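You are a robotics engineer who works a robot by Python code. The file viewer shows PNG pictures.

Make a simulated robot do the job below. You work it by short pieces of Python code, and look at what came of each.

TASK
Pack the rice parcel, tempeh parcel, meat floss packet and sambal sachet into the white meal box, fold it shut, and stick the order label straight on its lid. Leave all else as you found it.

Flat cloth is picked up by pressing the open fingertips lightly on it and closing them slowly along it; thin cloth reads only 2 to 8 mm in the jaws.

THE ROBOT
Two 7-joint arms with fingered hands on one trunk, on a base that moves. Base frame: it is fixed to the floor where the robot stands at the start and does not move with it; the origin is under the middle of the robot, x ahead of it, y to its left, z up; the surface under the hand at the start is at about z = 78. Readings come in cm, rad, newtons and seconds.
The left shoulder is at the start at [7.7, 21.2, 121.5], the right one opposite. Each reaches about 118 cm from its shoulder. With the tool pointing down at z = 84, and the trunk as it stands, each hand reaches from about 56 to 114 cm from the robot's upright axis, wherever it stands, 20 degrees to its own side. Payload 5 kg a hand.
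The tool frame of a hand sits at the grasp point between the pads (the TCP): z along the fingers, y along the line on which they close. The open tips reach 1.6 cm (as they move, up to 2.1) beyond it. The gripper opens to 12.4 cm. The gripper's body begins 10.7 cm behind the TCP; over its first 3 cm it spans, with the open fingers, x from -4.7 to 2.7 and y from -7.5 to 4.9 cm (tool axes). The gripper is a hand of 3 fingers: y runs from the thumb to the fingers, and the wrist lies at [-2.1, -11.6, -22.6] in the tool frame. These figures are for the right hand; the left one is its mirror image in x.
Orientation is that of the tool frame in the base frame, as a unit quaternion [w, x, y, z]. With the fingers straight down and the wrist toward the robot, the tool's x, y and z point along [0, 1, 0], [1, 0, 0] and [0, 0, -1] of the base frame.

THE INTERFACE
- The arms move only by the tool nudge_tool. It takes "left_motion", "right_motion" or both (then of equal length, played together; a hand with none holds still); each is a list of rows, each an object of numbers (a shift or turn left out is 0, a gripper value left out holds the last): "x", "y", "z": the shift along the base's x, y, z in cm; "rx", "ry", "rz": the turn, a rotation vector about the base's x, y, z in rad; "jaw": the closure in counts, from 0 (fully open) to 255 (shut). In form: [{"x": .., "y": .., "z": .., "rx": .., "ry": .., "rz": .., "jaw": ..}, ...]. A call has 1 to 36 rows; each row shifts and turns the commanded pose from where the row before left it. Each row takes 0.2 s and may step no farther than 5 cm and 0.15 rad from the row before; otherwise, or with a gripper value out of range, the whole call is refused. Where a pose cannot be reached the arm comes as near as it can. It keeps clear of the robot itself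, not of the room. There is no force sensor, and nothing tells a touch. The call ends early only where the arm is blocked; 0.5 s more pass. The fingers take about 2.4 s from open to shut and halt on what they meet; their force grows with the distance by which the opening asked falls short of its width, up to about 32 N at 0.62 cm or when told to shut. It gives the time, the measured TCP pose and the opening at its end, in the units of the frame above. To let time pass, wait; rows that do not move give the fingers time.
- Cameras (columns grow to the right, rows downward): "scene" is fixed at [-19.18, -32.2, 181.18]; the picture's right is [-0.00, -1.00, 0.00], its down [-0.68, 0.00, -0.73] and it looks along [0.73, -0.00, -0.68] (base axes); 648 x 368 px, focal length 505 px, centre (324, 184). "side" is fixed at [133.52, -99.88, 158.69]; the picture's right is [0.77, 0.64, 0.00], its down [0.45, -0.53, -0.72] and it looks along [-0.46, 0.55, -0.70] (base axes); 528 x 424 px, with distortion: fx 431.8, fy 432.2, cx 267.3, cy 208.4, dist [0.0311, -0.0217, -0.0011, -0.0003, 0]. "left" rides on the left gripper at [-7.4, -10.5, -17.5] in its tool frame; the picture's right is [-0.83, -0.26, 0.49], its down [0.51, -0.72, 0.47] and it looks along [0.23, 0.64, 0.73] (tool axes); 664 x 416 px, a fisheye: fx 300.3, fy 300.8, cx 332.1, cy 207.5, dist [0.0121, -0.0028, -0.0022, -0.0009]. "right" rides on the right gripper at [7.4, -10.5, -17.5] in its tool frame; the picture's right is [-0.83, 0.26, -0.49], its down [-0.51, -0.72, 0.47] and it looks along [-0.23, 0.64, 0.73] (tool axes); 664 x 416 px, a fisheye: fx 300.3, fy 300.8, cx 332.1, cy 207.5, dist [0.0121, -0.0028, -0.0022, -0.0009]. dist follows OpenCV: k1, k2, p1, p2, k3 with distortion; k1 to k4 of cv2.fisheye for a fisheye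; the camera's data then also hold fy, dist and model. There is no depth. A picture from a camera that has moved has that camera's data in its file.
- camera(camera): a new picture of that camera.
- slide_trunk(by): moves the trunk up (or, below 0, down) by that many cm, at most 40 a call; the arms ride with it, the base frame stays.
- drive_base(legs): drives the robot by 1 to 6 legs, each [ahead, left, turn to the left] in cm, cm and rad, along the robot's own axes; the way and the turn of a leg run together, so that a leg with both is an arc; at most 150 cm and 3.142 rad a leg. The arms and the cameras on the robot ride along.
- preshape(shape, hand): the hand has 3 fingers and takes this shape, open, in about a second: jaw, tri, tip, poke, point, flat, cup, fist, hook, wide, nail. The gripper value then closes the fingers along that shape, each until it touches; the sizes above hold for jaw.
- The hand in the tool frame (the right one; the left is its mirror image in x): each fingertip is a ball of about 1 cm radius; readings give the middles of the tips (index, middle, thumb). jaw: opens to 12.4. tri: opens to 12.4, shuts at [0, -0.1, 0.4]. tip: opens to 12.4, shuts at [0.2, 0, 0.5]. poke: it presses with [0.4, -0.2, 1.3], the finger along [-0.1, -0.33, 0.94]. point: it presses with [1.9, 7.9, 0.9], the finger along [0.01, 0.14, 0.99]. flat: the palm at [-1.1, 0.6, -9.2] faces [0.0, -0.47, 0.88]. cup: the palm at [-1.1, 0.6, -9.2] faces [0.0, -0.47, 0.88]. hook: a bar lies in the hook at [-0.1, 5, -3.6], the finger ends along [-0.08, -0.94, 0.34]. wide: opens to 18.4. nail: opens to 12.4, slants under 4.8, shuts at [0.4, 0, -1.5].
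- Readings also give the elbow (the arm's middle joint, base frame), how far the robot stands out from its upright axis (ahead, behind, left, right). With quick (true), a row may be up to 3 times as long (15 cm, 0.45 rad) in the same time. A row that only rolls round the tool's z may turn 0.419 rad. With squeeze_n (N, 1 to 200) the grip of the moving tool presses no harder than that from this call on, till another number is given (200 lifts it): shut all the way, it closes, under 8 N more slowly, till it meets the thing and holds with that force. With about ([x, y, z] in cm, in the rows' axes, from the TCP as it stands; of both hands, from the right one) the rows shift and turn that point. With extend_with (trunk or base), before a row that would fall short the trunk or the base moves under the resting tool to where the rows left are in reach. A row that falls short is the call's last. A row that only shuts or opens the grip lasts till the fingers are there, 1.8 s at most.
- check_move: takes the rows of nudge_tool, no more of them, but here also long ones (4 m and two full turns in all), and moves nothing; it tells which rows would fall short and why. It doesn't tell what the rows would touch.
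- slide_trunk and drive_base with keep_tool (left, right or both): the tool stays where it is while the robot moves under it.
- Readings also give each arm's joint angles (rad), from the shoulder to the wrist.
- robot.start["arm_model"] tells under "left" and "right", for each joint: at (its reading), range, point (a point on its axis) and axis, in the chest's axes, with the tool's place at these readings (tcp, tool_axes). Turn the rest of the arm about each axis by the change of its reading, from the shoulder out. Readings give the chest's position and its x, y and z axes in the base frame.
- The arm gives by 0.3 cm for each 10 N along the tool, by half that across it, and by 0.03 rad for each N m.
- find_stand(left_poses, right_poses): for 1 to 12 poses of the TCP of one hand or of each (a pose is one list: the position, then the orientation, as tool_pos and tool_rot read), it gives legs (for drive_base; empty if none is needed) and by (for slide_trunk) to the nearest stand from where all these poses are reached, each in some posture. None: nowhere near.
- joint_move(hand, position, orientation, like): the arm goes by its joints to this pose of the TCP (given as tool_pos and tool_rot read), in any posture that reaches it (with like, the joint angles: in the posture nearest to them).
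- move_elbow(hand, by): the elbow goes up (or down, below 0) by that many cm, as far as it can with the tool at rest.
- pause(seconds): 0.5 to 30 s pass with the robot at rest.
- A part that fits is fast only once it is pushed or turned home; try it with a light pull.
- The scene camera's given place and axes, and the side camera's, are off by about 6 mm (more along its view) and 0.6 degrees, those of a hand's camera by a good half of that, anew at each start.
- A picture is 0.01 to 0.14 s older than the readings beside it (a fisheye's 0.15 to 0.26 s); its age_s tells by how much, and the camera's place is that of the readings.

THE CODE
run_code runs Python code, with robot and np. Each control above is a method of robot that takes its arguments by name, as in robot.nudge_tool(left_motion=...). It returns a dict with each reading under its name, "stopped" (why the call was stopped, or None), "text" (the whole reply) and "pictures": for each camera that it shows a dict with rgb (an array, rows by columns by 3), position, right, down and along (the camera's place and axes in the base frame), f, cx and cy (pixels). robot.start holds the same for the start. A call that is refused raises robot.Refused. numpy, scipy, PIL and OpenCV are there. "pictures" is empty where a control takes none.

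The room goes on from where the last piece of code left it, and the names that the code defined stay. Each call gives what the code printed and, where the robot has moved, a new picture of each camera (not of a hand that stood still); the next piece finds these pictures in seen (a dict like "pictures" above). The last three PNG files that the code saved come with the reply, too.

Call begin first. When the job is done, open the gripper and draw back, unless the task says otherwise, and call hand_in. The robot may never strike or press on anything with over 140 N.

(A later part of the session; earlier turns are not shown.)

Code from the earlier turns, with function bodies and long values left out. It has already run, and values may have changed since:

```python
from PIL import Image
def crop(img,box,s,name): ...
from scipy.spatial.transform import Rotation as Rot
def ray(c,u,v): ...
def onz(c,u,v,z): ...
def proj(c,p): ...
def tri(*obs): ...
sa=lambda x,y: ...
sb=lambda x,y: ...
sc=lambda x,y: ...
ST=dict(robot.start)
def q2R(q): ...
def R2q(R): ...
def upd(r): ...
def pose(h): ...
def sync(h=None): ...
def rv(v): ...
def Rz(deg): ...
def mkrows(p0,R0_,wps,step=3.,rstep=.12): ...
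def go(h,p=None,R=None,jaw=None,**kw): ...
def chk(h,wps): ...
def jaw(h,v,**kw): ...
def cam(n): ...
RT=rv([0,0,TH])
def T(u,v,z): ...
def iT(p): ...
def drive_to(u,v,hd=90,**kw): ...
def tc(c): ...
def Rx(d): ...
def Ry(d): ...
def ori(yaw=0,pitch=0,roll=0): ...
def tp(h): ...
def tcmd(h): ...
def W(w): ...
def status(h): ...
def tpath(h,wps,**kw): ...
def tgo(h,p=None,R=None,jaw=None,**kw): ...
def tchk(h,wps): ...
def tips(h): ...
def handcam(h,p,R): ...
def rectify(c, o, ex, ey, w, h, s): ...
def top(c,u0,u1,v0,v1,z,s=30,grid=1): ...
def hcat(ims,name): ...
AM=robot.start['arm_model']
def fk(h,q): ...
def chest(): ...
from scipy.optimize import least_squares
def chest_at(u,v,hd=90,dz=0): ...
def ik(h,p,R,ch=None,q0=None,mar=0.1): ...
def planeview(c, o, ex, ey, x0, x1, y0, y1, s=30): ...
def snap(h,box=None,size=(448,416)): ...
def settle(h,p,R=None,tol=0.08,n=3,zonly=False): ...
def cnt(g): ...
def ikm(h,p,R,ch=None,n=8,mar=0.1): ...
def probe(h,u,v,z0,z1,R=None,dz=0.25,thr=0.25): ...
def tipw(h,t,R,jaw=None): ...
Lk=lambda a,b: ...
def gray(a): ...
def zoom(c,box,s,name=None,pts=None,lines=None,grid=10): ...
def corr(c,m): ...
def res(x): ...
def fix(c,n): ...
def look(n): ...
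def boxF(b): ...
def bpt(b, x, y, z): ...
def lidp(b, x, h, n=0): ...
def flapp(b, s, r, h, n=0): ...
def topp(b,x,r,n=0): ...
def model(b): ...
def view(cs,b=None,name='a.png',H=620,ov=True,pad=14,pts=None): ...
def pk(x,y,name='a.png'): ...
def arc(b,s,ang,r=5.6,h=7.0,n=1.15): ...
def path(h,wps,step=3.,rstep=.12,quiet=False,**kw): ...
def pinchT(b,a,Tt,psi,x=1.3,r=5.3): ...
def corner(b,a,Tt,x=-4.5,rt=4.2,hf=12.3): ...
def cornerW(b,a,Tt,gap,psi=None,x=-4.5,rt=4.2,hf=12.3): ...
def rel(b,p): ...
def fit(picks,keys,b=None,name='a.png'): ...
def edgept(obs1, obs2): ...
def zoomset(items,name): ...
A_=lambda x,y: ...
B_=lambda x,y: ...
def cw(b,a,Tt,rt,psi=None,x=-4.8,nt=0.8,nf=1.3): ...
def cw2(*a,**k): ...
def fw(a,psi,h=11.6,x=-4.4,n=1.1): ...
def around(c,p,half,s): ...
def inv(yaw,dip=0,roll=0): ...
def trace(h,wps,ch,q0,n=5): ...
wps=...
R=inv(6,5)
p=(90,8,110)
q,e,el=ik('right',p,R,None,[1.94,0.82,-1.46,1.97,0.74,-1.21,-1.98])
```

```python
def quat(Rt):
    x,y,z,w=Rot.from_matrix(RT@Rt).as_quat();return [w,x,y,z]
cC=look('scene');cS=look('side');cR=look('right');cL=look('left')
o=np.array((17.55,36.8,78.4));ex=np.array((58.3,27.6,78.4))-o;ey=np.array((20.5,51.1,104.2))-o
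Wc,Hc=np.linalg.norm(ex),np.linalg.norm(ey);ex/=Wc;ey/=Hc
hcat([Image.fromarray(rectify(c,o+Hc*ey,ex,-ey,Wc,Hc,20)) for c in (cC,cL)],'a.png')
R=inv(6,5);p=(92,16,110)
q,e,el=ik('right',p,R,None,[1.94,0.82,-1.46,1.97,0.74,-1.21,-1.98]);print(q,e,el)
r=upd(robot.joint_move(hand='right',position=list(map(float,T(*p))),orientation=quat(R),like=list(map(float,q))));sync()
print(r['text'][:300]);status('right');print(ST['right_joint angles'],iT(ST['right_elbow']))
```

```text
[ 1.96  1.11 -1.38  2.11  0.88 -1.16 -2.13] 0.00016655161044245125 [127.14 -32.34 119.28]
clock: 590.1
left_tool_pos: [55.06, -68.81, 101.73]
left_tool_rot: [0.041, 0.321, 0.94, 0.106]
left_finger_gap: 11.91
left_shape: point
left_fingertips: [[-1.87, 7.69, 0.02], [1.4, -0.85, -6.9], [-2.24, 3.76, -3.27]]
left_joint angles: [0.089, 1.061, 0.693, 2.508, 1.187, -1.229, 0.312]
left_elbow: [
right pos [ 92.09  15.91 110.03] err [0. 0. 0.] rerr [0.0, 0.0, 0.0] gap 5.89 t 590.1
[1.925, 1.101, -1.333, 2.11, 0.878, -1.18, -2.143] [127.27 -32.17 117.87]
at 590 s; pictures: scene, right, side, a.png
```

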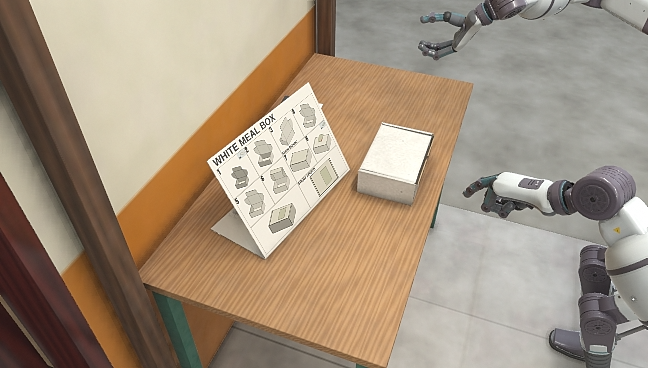

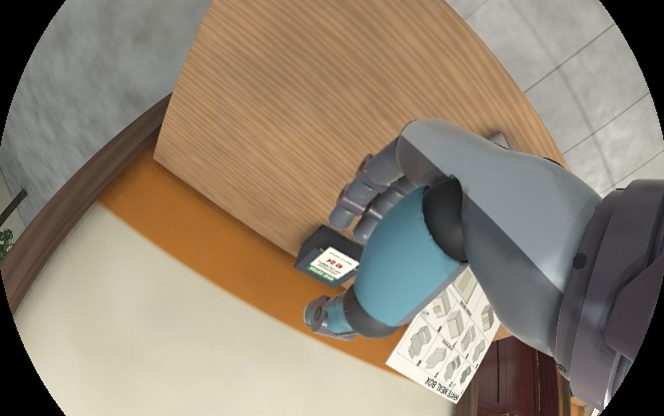

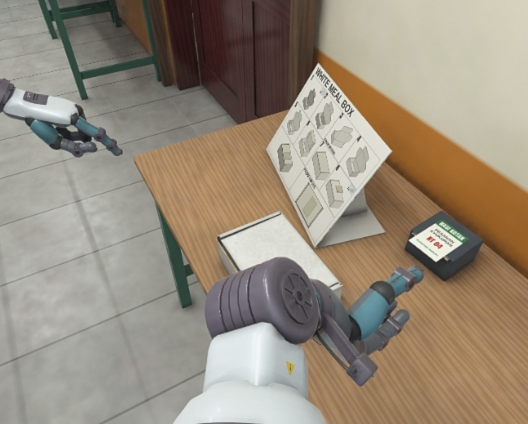

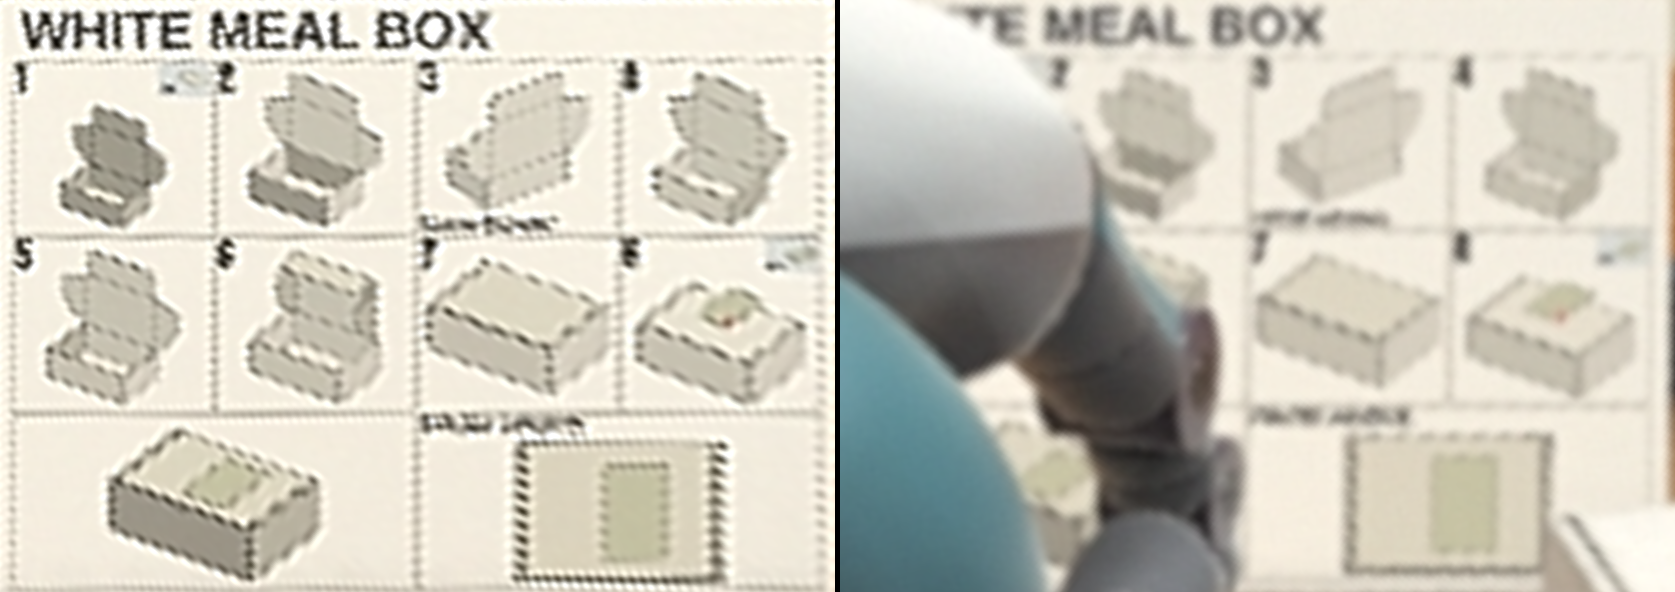

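```python
jaw('right',cnt(2.6),squeeze_n=10)
tgo('right',(77,36,98),inv(6,8))
print(ST['right_joint angles'],iT(ST['right_elbow']))
cC=look('scene');cS=look('side');cR=look('right');cL=look('left')
p,R=tp('right')
hcat([planeview(c,p,R[:,2],-R[:,1],-30,6,-12,20,s=20) for c in (cC,cL)],'a.png')
hcat([top(c,62,86,38,62,85.4,s=22) for c in (cR,cS,cL)],'b.png')
```

```text
right gap 2.59 [[0.84, 2.2, 0.47], [-1.54, 2.29, 0.49], [-0.05, -2.29, 0.41]]
right pos [77.04 36.13 97.98] err [ 0.04  0.13 -0.02] rerr [-0.003, 0.004, 0.0] gap 2.6 t 594.5
[1.857, 0.571, -1.421, 1.459, 0.782, -1.045, -2.203] [108.72 -16.02 113.  ]
at 595 s; pictures: scene, right, side, a.png, b.png
```

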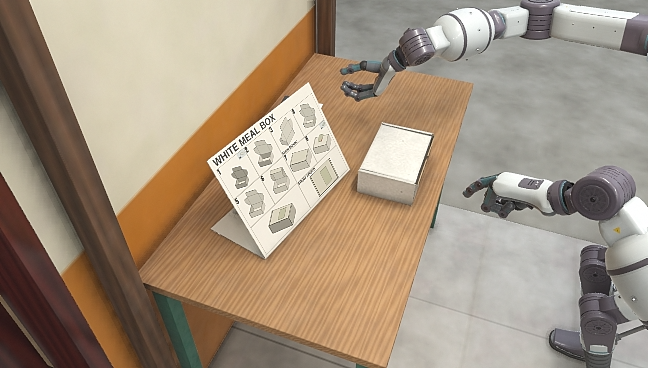

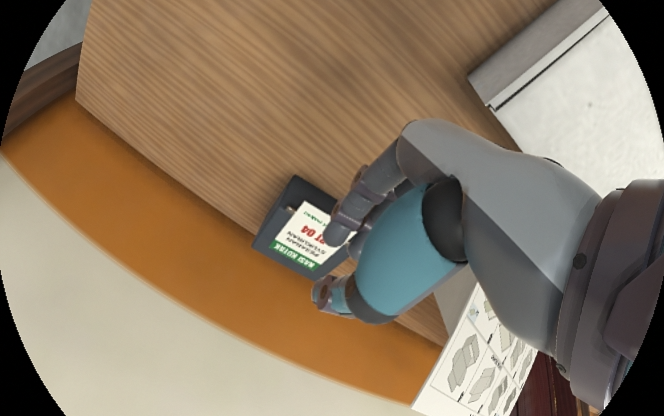

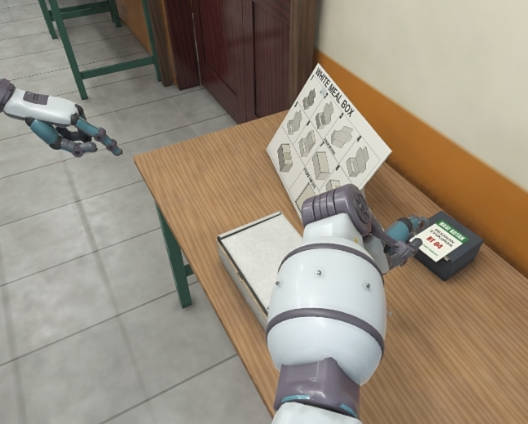

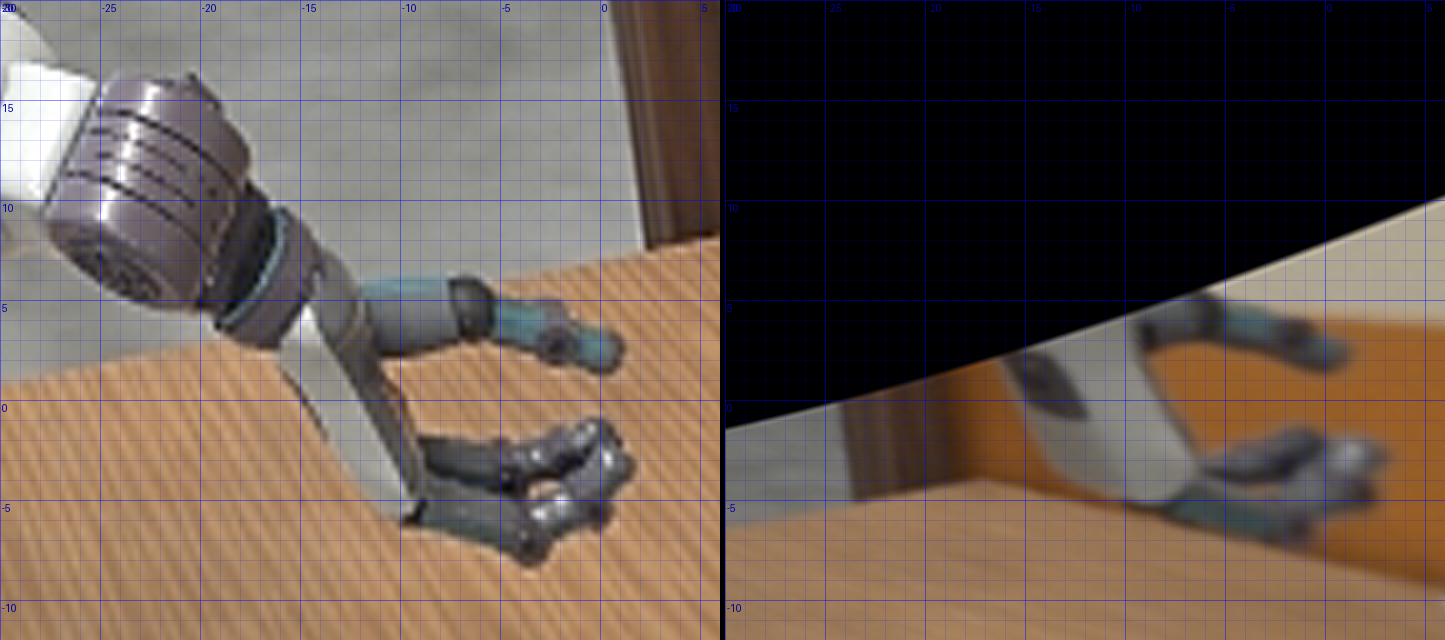

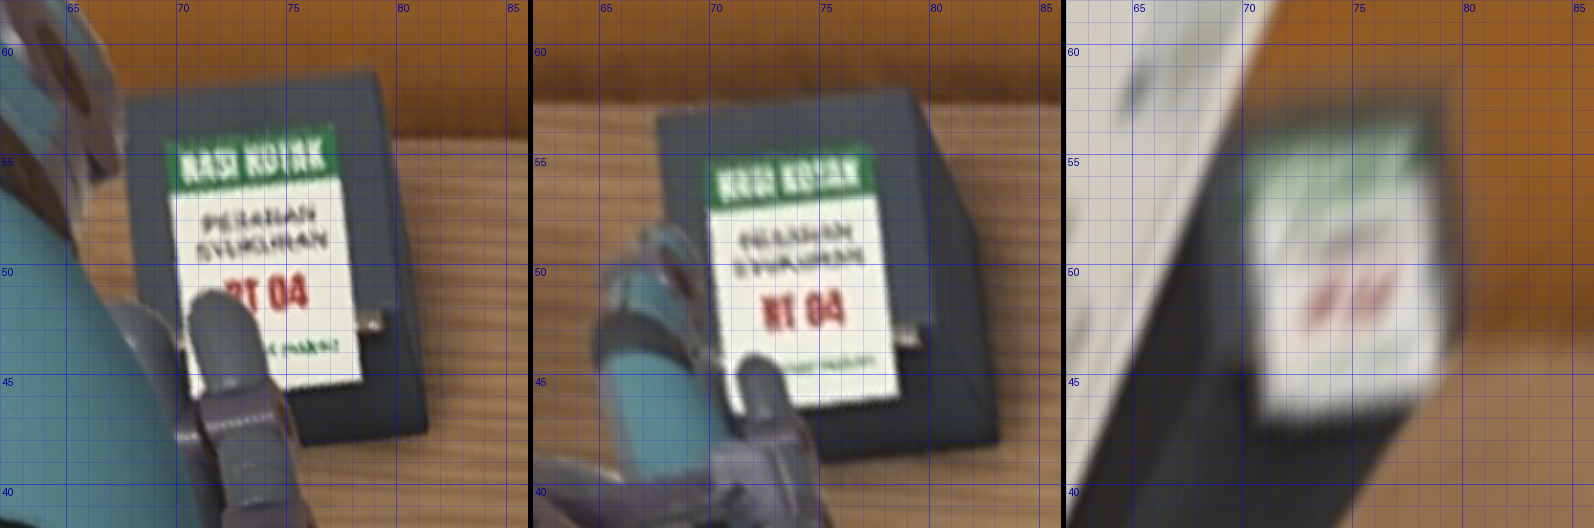

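```python
Q0=cR
tgo('right',(82,40,91),inv(6,8))
Q1=look('right')
tgo('right',(82,40,86.5),inv(6,8))
Q2=look('right')
tgo('right',(75.4,40,86.0),inv(6,8))
Q3=look('right');cS=look('side')
hcat([top(c,66,82,40,59,85.4,s=25) for c in (Q0,Q1,Q2,Q3)],'b.png')
```

```text
right pos [81.94 40.11 91.1 ] err [-0.06  0.11  0.1 ] rerr [-0.003, 0.004, 0.0] gap 2.6 t 595.9
right pos [82.   40.08 86.47] err [-0.    0.08 -0.03] rerr [-0.001, 0.005, 0.0] gap 2.6 t 596.9
right pos [75.35 40.03 85.92] err [-0.05  0.03 -0.08] rerr [-0.003, 0.004, 0.0] gap 2.6 t 598.6
at 599 s; pictures: scene, right, side, b.png
```

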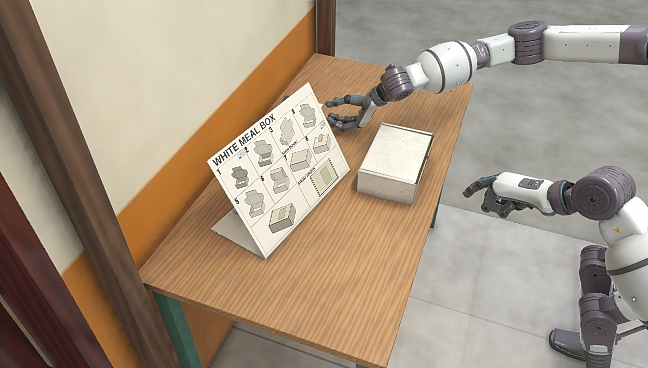

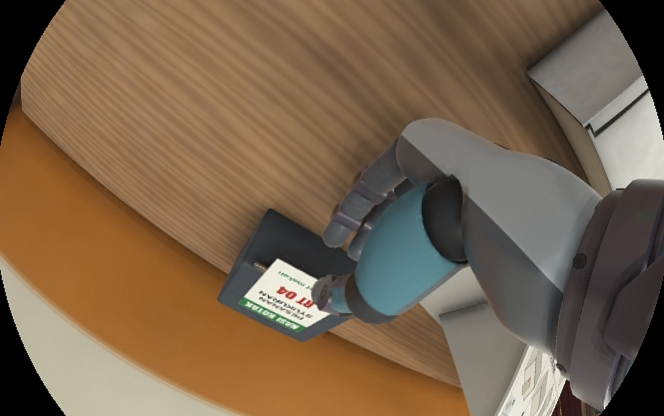

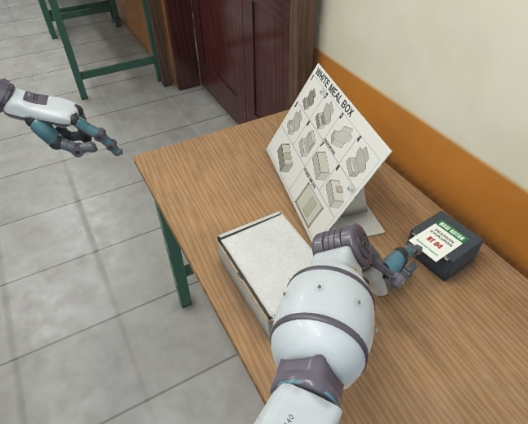

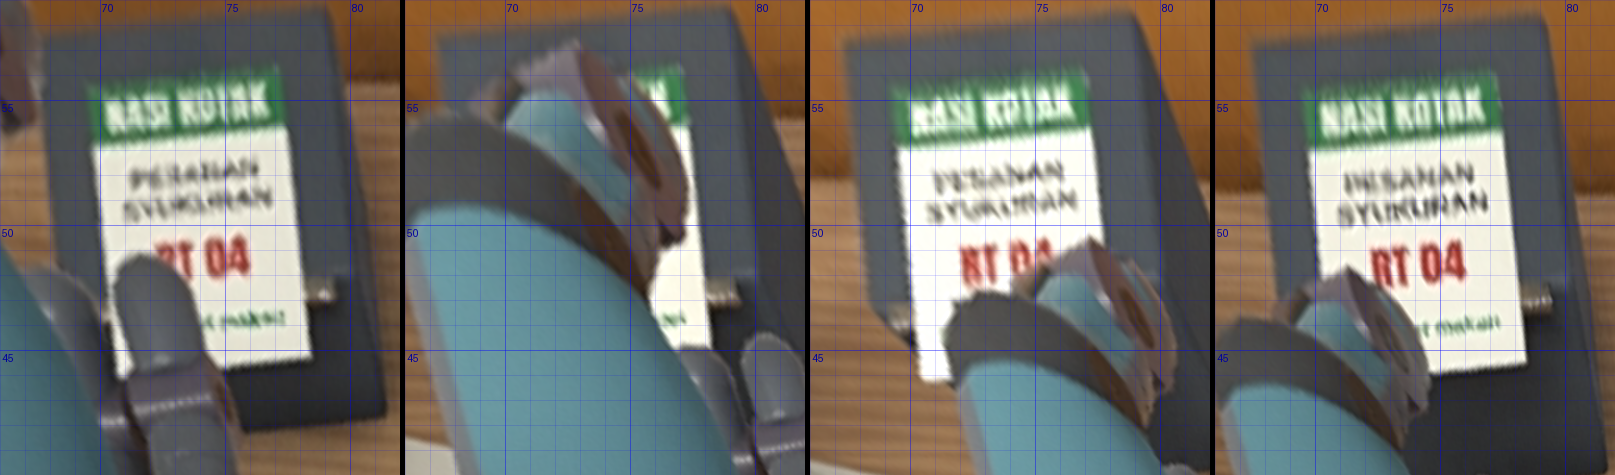

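```python
Rp=inv(6,5)
tgo('right',(75.0,41,85.45),Rp)
tgo('right',(74.6,44.75,85.45),Rp,step=1.0)
print(tips('right'))
Q4=look('right');cS=look('side');cL=look('left')
zoomset([around(Q4,(74.5,47,85),70,5),around(cS,(74.5,47,84),45,8)],'a.png')
```

```text
right pos [74.93 40.98 85.38] err [-0.07 -0.02 -0.07] rerr [-0.008, -0.002, -0.002] gap 2.6 t 599.4
right pos [74.7  44.93 85.42] err [ 0.1   0.18 -0.03] rerr [-0.006, -0.003, -0.003] gap 2.6 t 600.7
[[75.51 45.28 83.19]
 [73.14 45.05 83.09]
 [74.65 45.57 87.8 ]]
at 601 s; pictures: scene, right, side, a.png
```

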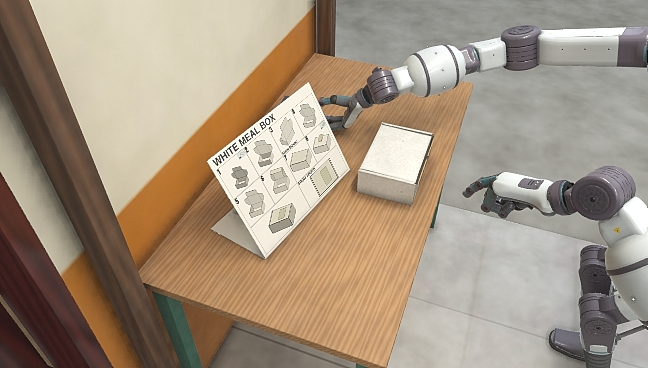

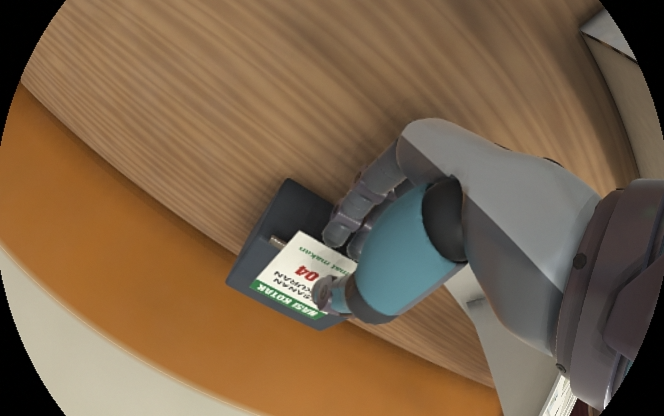

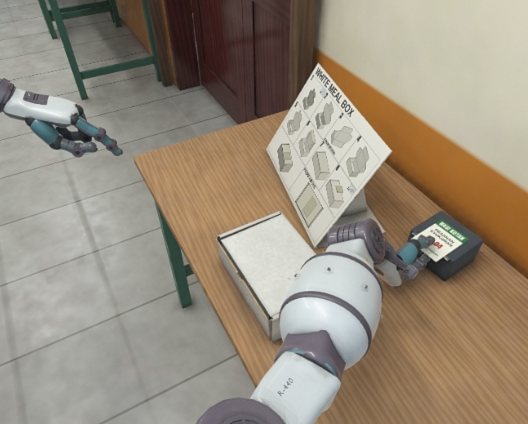

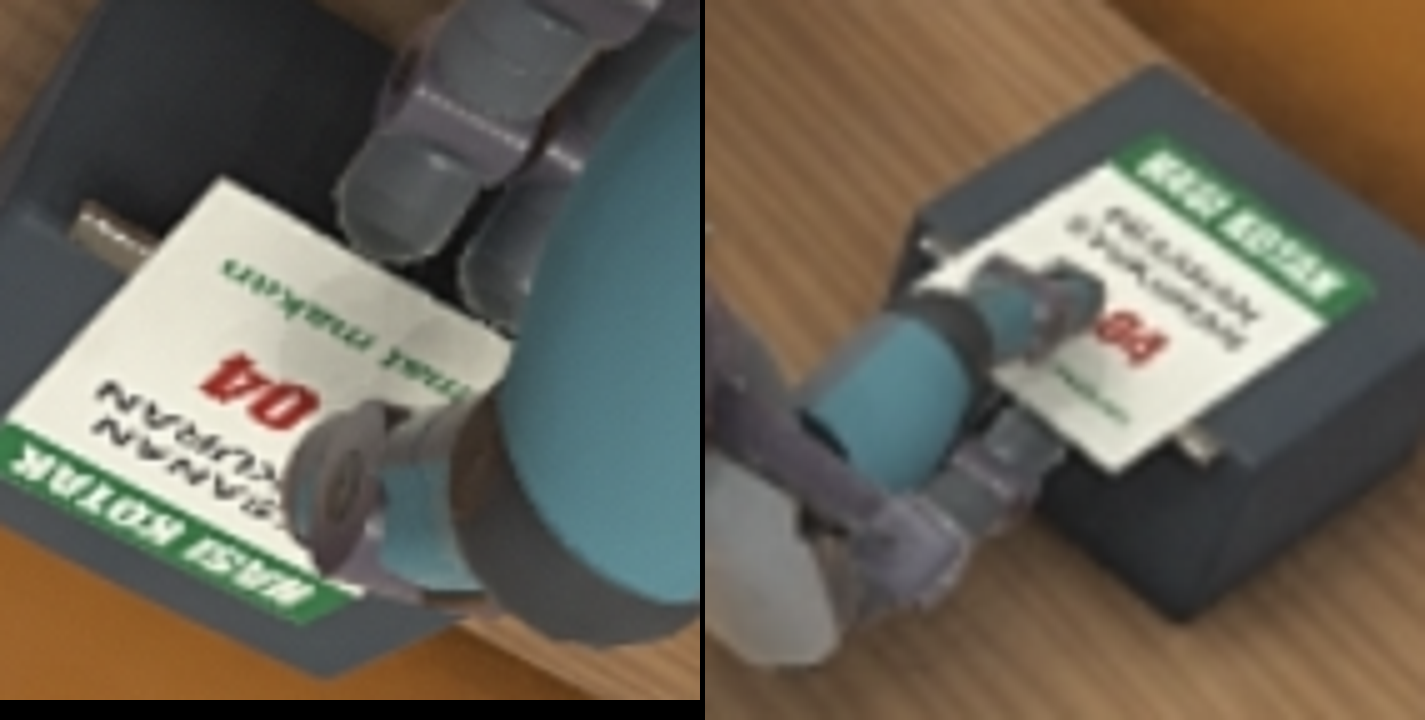

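```python
jaw('right',cnt(1.2),squeeze_n=8)
jaw('right',cnt(0.5),squeeze_n=8)
jaw('right',255,squeeze_n=12)
status('right');print(tips('right'))
Q5=look('right');cS=look('side')
zoomset([around(Q5,(74.5,47,85),70,5),around(cS,(74.5,47,84),45,8)],'a.png')
```

```text
right gap 1.3 [[0.8, 1.17, 0.41], [-1.47, 1.47, 0.5], [0.08, -1.29, 0.23]]
right gap 0.57 [[0.79, 1.01, 0.47], [-1.54, 1.26, 0.53], [0.01, -1.32, 0.3]]
right gap 0.0 [[0.92, 0.76, 0.51], [-1.45, 0.79, 0.42], [0.03, -1.02, 0.31]]
right pos [74.59 44.82 85.39] err [-0.01  0.07 -0.06] rerr [-0.008, -0.002, 0.001] gap 0.0 t 603.6
[[75.46 45.35 84.59]
 [73.12 45.01 84.56]
 [74.58 45.23 86.38]]
at 604 s; pictures: scene, right, side, a.png
```

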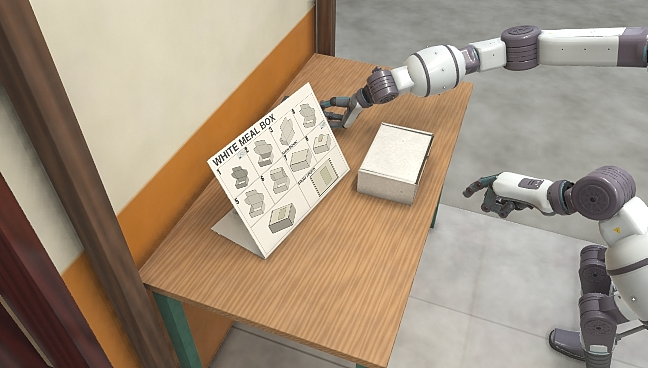

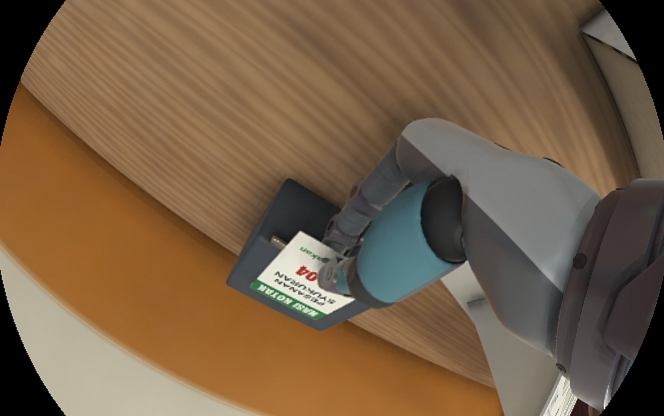

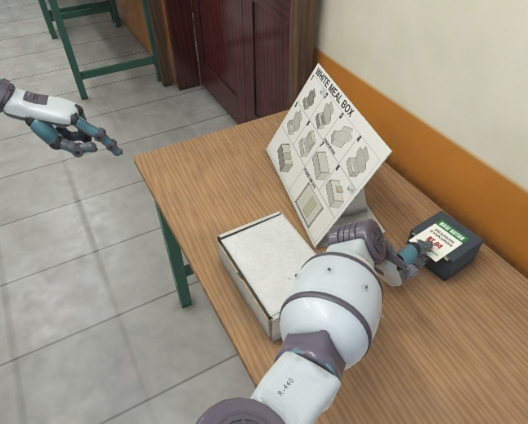

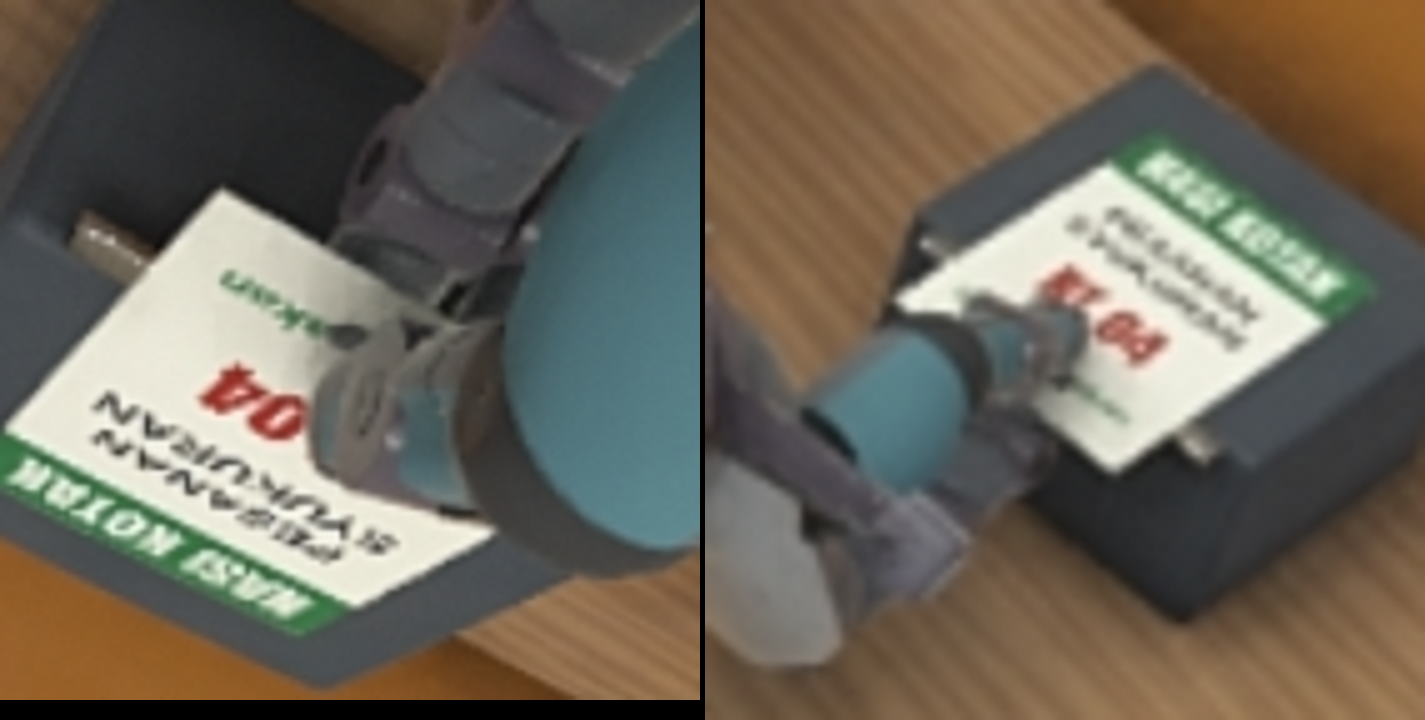

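```python
jaw('right',255,squeeze_n=18)
tgo('right',(74.6,44.75,86.5),Rp,step=0.3)
print(tips('right'))
Q6=look('right');cS=look('side');cL=look('left')
zoomset([around(Q6,(74.5,47,85),70,5),around(cS,(74.5,47,84),45,8),around(cL,(74.5,47,84),30,8)],'a.png')
```

```text
right gap 0.0 [[0.81, 0.65, 0.51], [-1.64, 0.73, 0.38], [0.02, -0.94, 0.24]]
right pos [74.57 44.76 86.2 ] err [-0.03  0.01 -0.3 ] rerr [-0.011, -0.001, -0.0] gap 0.0 t 605.4
[[75.29 45.21 85.38]
 [72.95 44.96 85.4 ]
 [74.58 45.09 87.01]]
at 605 s; pictures: scene, right, side, a.png
```

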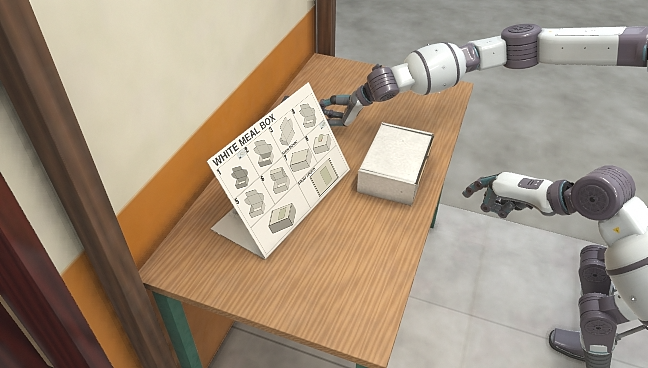

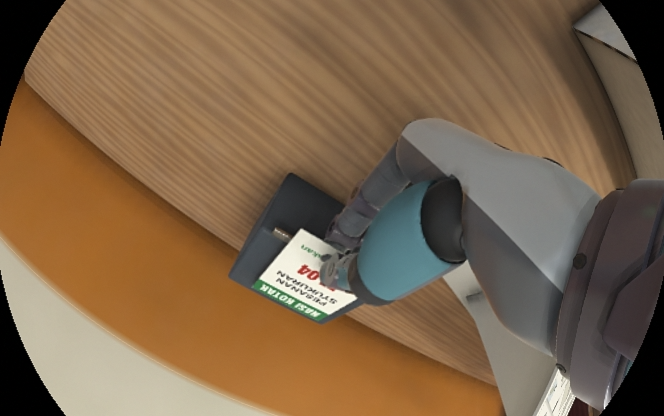

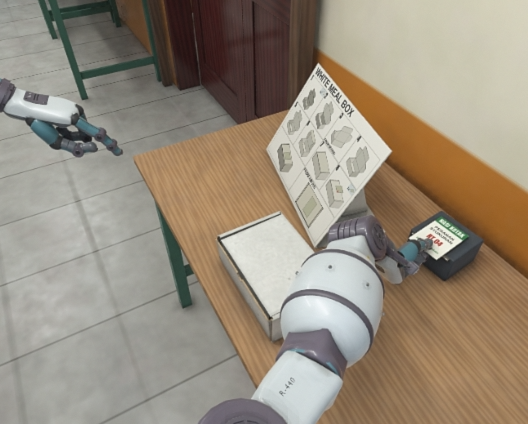

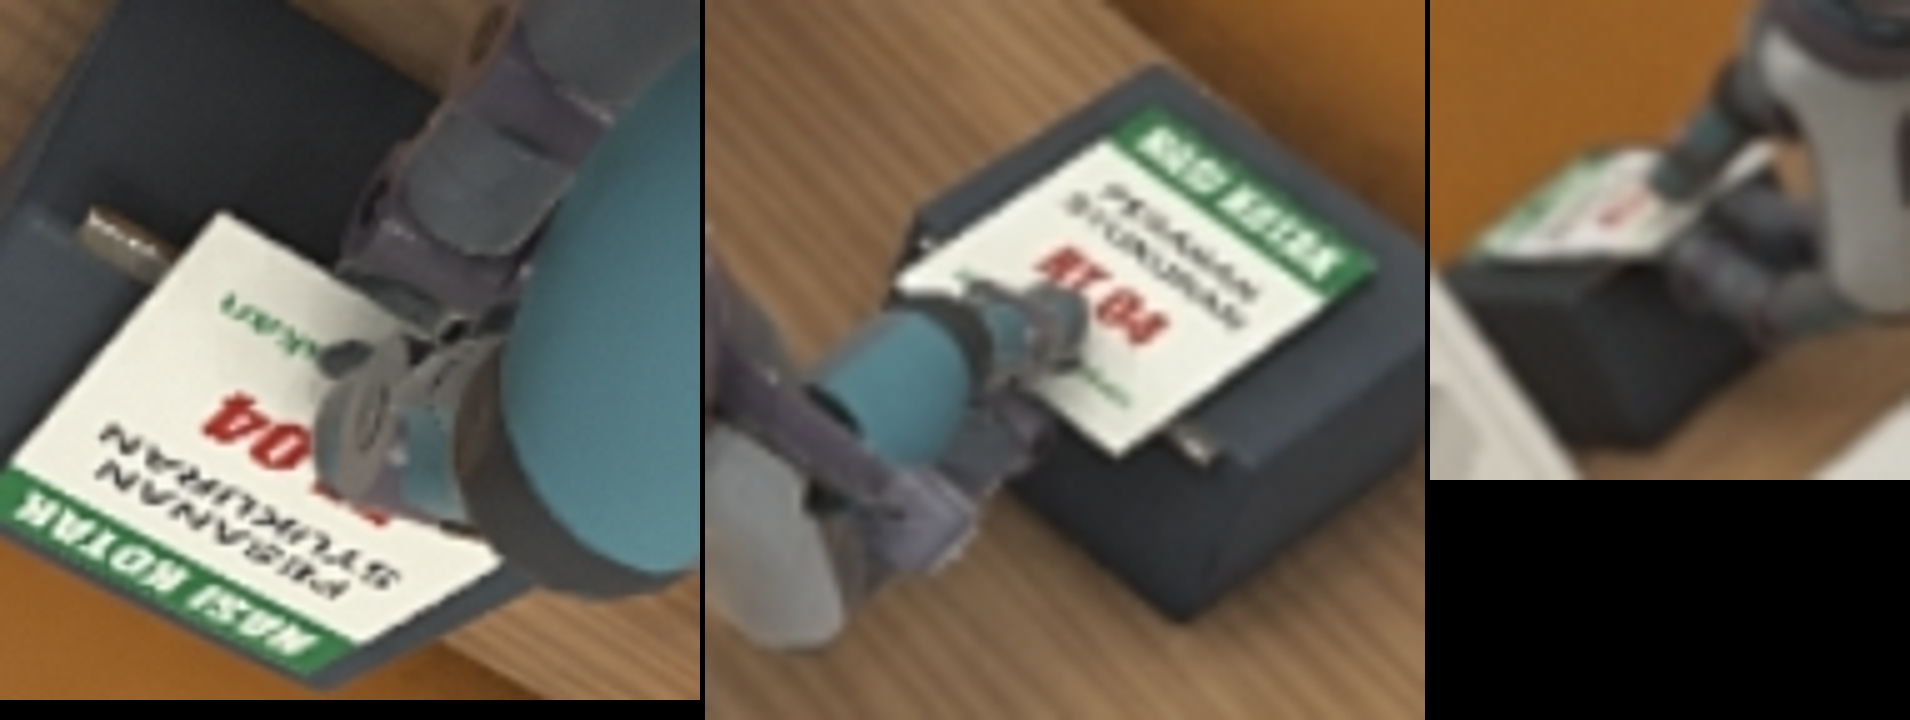

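```python
tgo('right',(74.6,44.75,90),Rp,step=1.0)
tgo('right',(76,40,96),Rp,step=1.5)
print(tips('right'))
Q7=look('right');cS=look('side');cL=look('left');cC=look('scene')
p,R=tp('right');c0=p+5*R[:,2]
zoomset([around(Q7,c0,70,4.5),around(cS,c0,40,7.5),around(cL,c0,30,9)],'a.png')
zoomset([around(cC,c0,30,12)],'b.png')
```

```text
right pos [74.54 44.94 89.92] err [-0.06  0.19 -0.08] rerr [-0.008, -0.002, -0.002] gap 0.0 t 606.7
right pos [76.1  40.14 95.97] err [ 0.1   0.14 -0.03] rerr [-0.008, -0.002, 0.001] gap 0.0 t 608.3
[[76.96 40.66 95.24]
 [74.45 40.32 95.27]
 [76.1  40.49 96.75]]
at 608 s; pictures: scene, right, side, a.png, b.png
```

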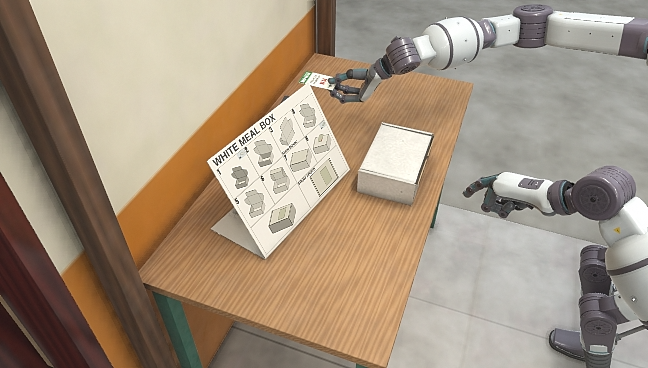

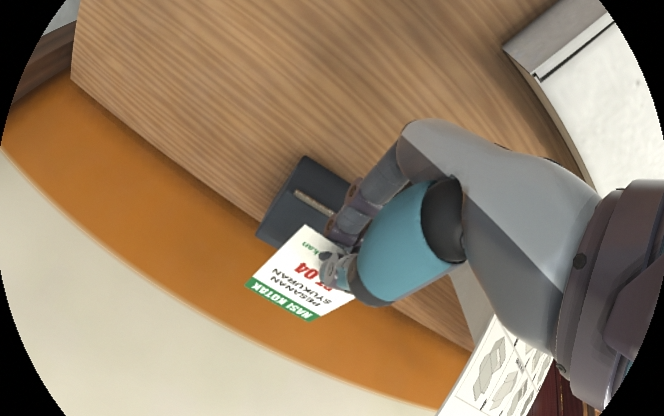

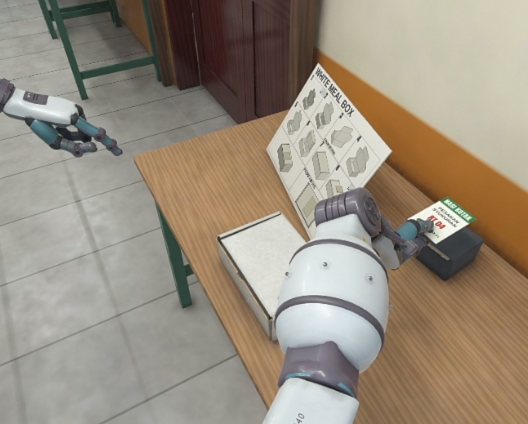

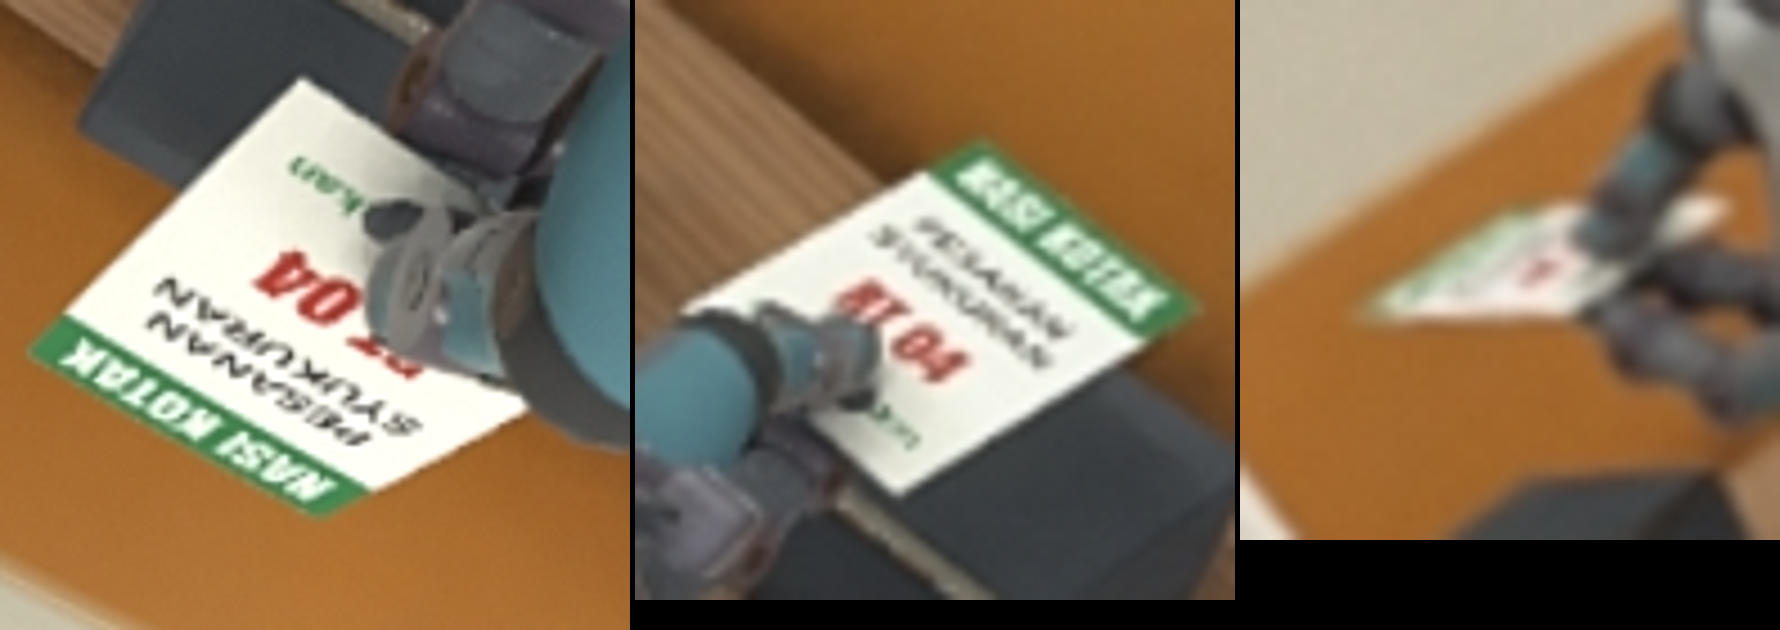

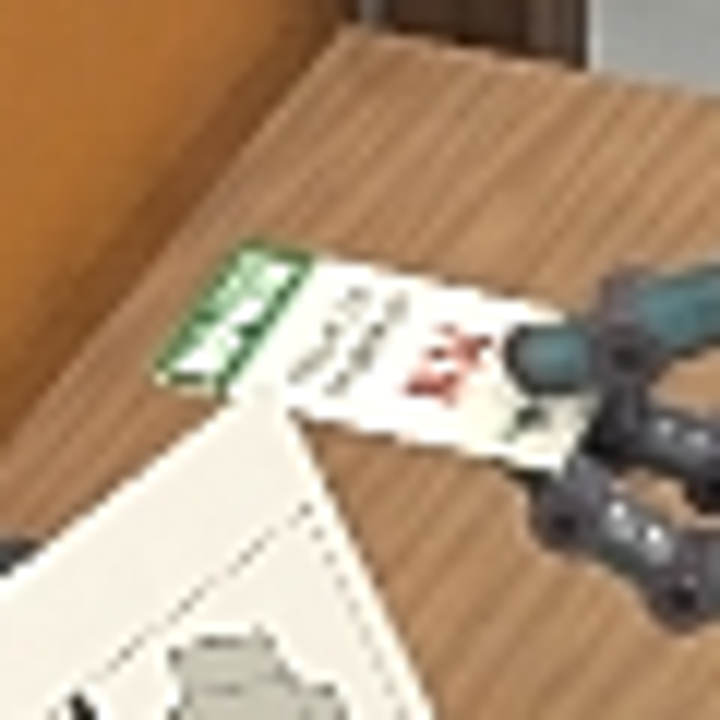

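```python
print('BR',tri(pk(28,353),pk(1202,310)),tri(pk(1202,310),pk(243,240,'b.png')))
print('BL',tri(pk(318,520),pk(981,138)),tri(pk(981,138),pk(152,380,'b.png')))
print('FR',tri(pk(302,76),pk(900,497)))
LW,LL=7.6,11.6
LC=dict(FL=(-LW/2,0,0),FR=(LW/2,0,0),BL=(-LW/2,LL,0),BR=(LW/2,LL,0),GL=(-LW/2,LL-2.35,0),GR=(LW/2,LL-2.35,0))
def fitlab(obs,p0,R0,prior=0.0):
    def f(x):
        Rl=rv(x[3:])@R0
        return np.concatenate([proj(c,x[:3]+Rl@np.array(LC[k]))[0]-[u,v] for k,(c,u,v) in obs]+[prior*(x[:3]-p0)])
    s=least_squares(f,np.r_[p0,0,0,0]);Rl=rv(s.x[3:])@R0
    print('label front mid',s.x[:3].round(2),'yaw,pitch,roll',Rot.from_matrix(Rl).as_euler('ZXY',degrees=True).round(1),'res',np.abs(s.fun).max().round(2))
    return s.x[:3],Rl
p,R=tp('right')
pl,Rl=fitlab([('BR',pk(28,353)),('BL',pk(318,520)),('FR',pk(302,76)),('GR',pk(65,311)),('GL',pk(372,492))],p,Rz(6))
print('in tool',R.T@(pl-p))
pl,Rl=fitlab([('BR',pk(1202,310)),('BL',pk(981,138)),('FR',pk(900,497)),('GR',pk(1146,341)),('GL',pk(924,170)),('BR',pk(243,240,'b.png')),('BL',pk(152,380,'b.png')),('FL',pk(562,472,'b.png'))],p,Rz(6))
print('in tool',R.T@(pl-p))
jaw('right',255,squeeze_n=8)
upd(robot.pause(seconds=1.0));print(ST['right_fingertips'])
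Q8=look('right')
zoomset([around(Q7,c0,70,4.5),around(Q8,c0,70,4.5)],'c.png')
```

```text
BR (array([79.68, 49.58, 96.95]), [0.18, 0.18]) (array([79.53, 50.2 , 96.32]), [0.04, 0.04])
BL (array([72.44, 48.88, 97.48]), [0.01, 0.01]) (array([71.85, 49.74, 96.55]), [0.09, 0.09])
FR (array([80.15, 38.72, 96.01]), [0.22, 0.22])
label front mid [76.08 38.96 95.98] yaw,pitch,roll [2.8 3.4 2.4] res 0.43
in tool [-0.14  0.1  -1.16]
label front mid [76.37 38.53 95.8 ] yaw,pitch,roll [3.5 3.1 1.9] res 0.55
in tool [ 0.09  0.33 -1.6 ]
right gap 0.0 [[0.91, 0.69, 0.49], [-1.49, 0.83, 0.42], [0.0, -0.95, 0.28]]
[[0.91, 0.69, 0.49], [-1.49, 0.83, 0.42], [0.02, -0.93, 0.4]]
at 610 s; pictures: scene, side, c.png
```

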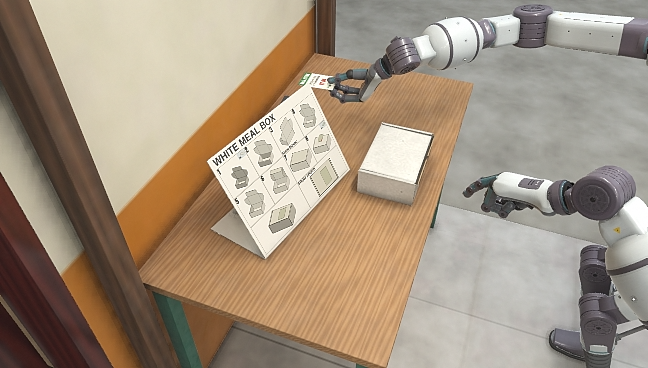

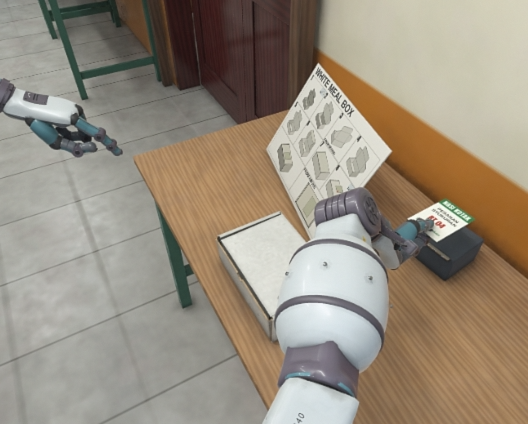

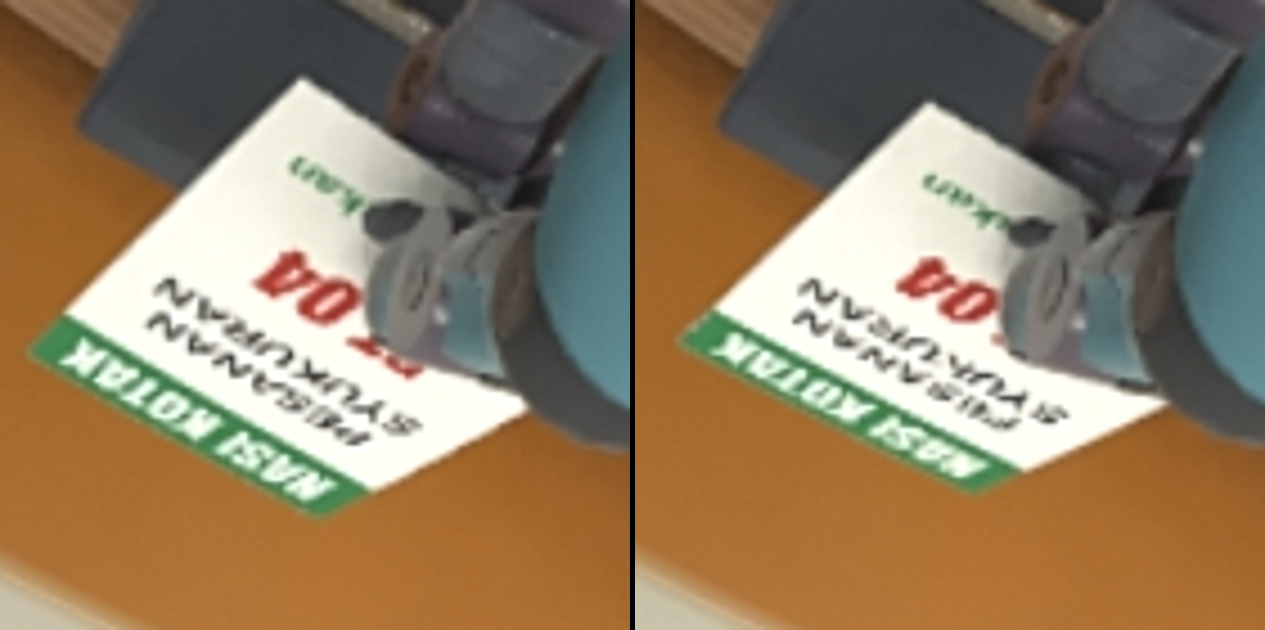

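```python
k=lambda x,y:pk(x,y,'c.png')
pl,Rl=fitlab([('BR',k(678,345)),('BL',k(975,495)),('FR',k(930,99)),('GR',k(715,307)),('GL',k(1025,470))],p,Rz(6))
print('in tool',R.T@(pl-p))
upd(robot.pause(seconds=1.5));print(ST['right_fingertips'])
Q9=look('right')
zoomset([around(Q8,c0,70,4.5),around(Q9,c0,70,4.5)],'c.png')
```

```text
label front mid [76.03 38.89 96.26] yaw,pitch,roll [ 3.9 -0.6 -0.7] res 0.4
in tool [-0.2  -0.17 -1.26]
[[0.91, 0.69, 0.49], [-1.49, 0.83, 0.42], [0.02, -0.93, 0.4]]
at 611 s; pictures: scene, side, c.png
```

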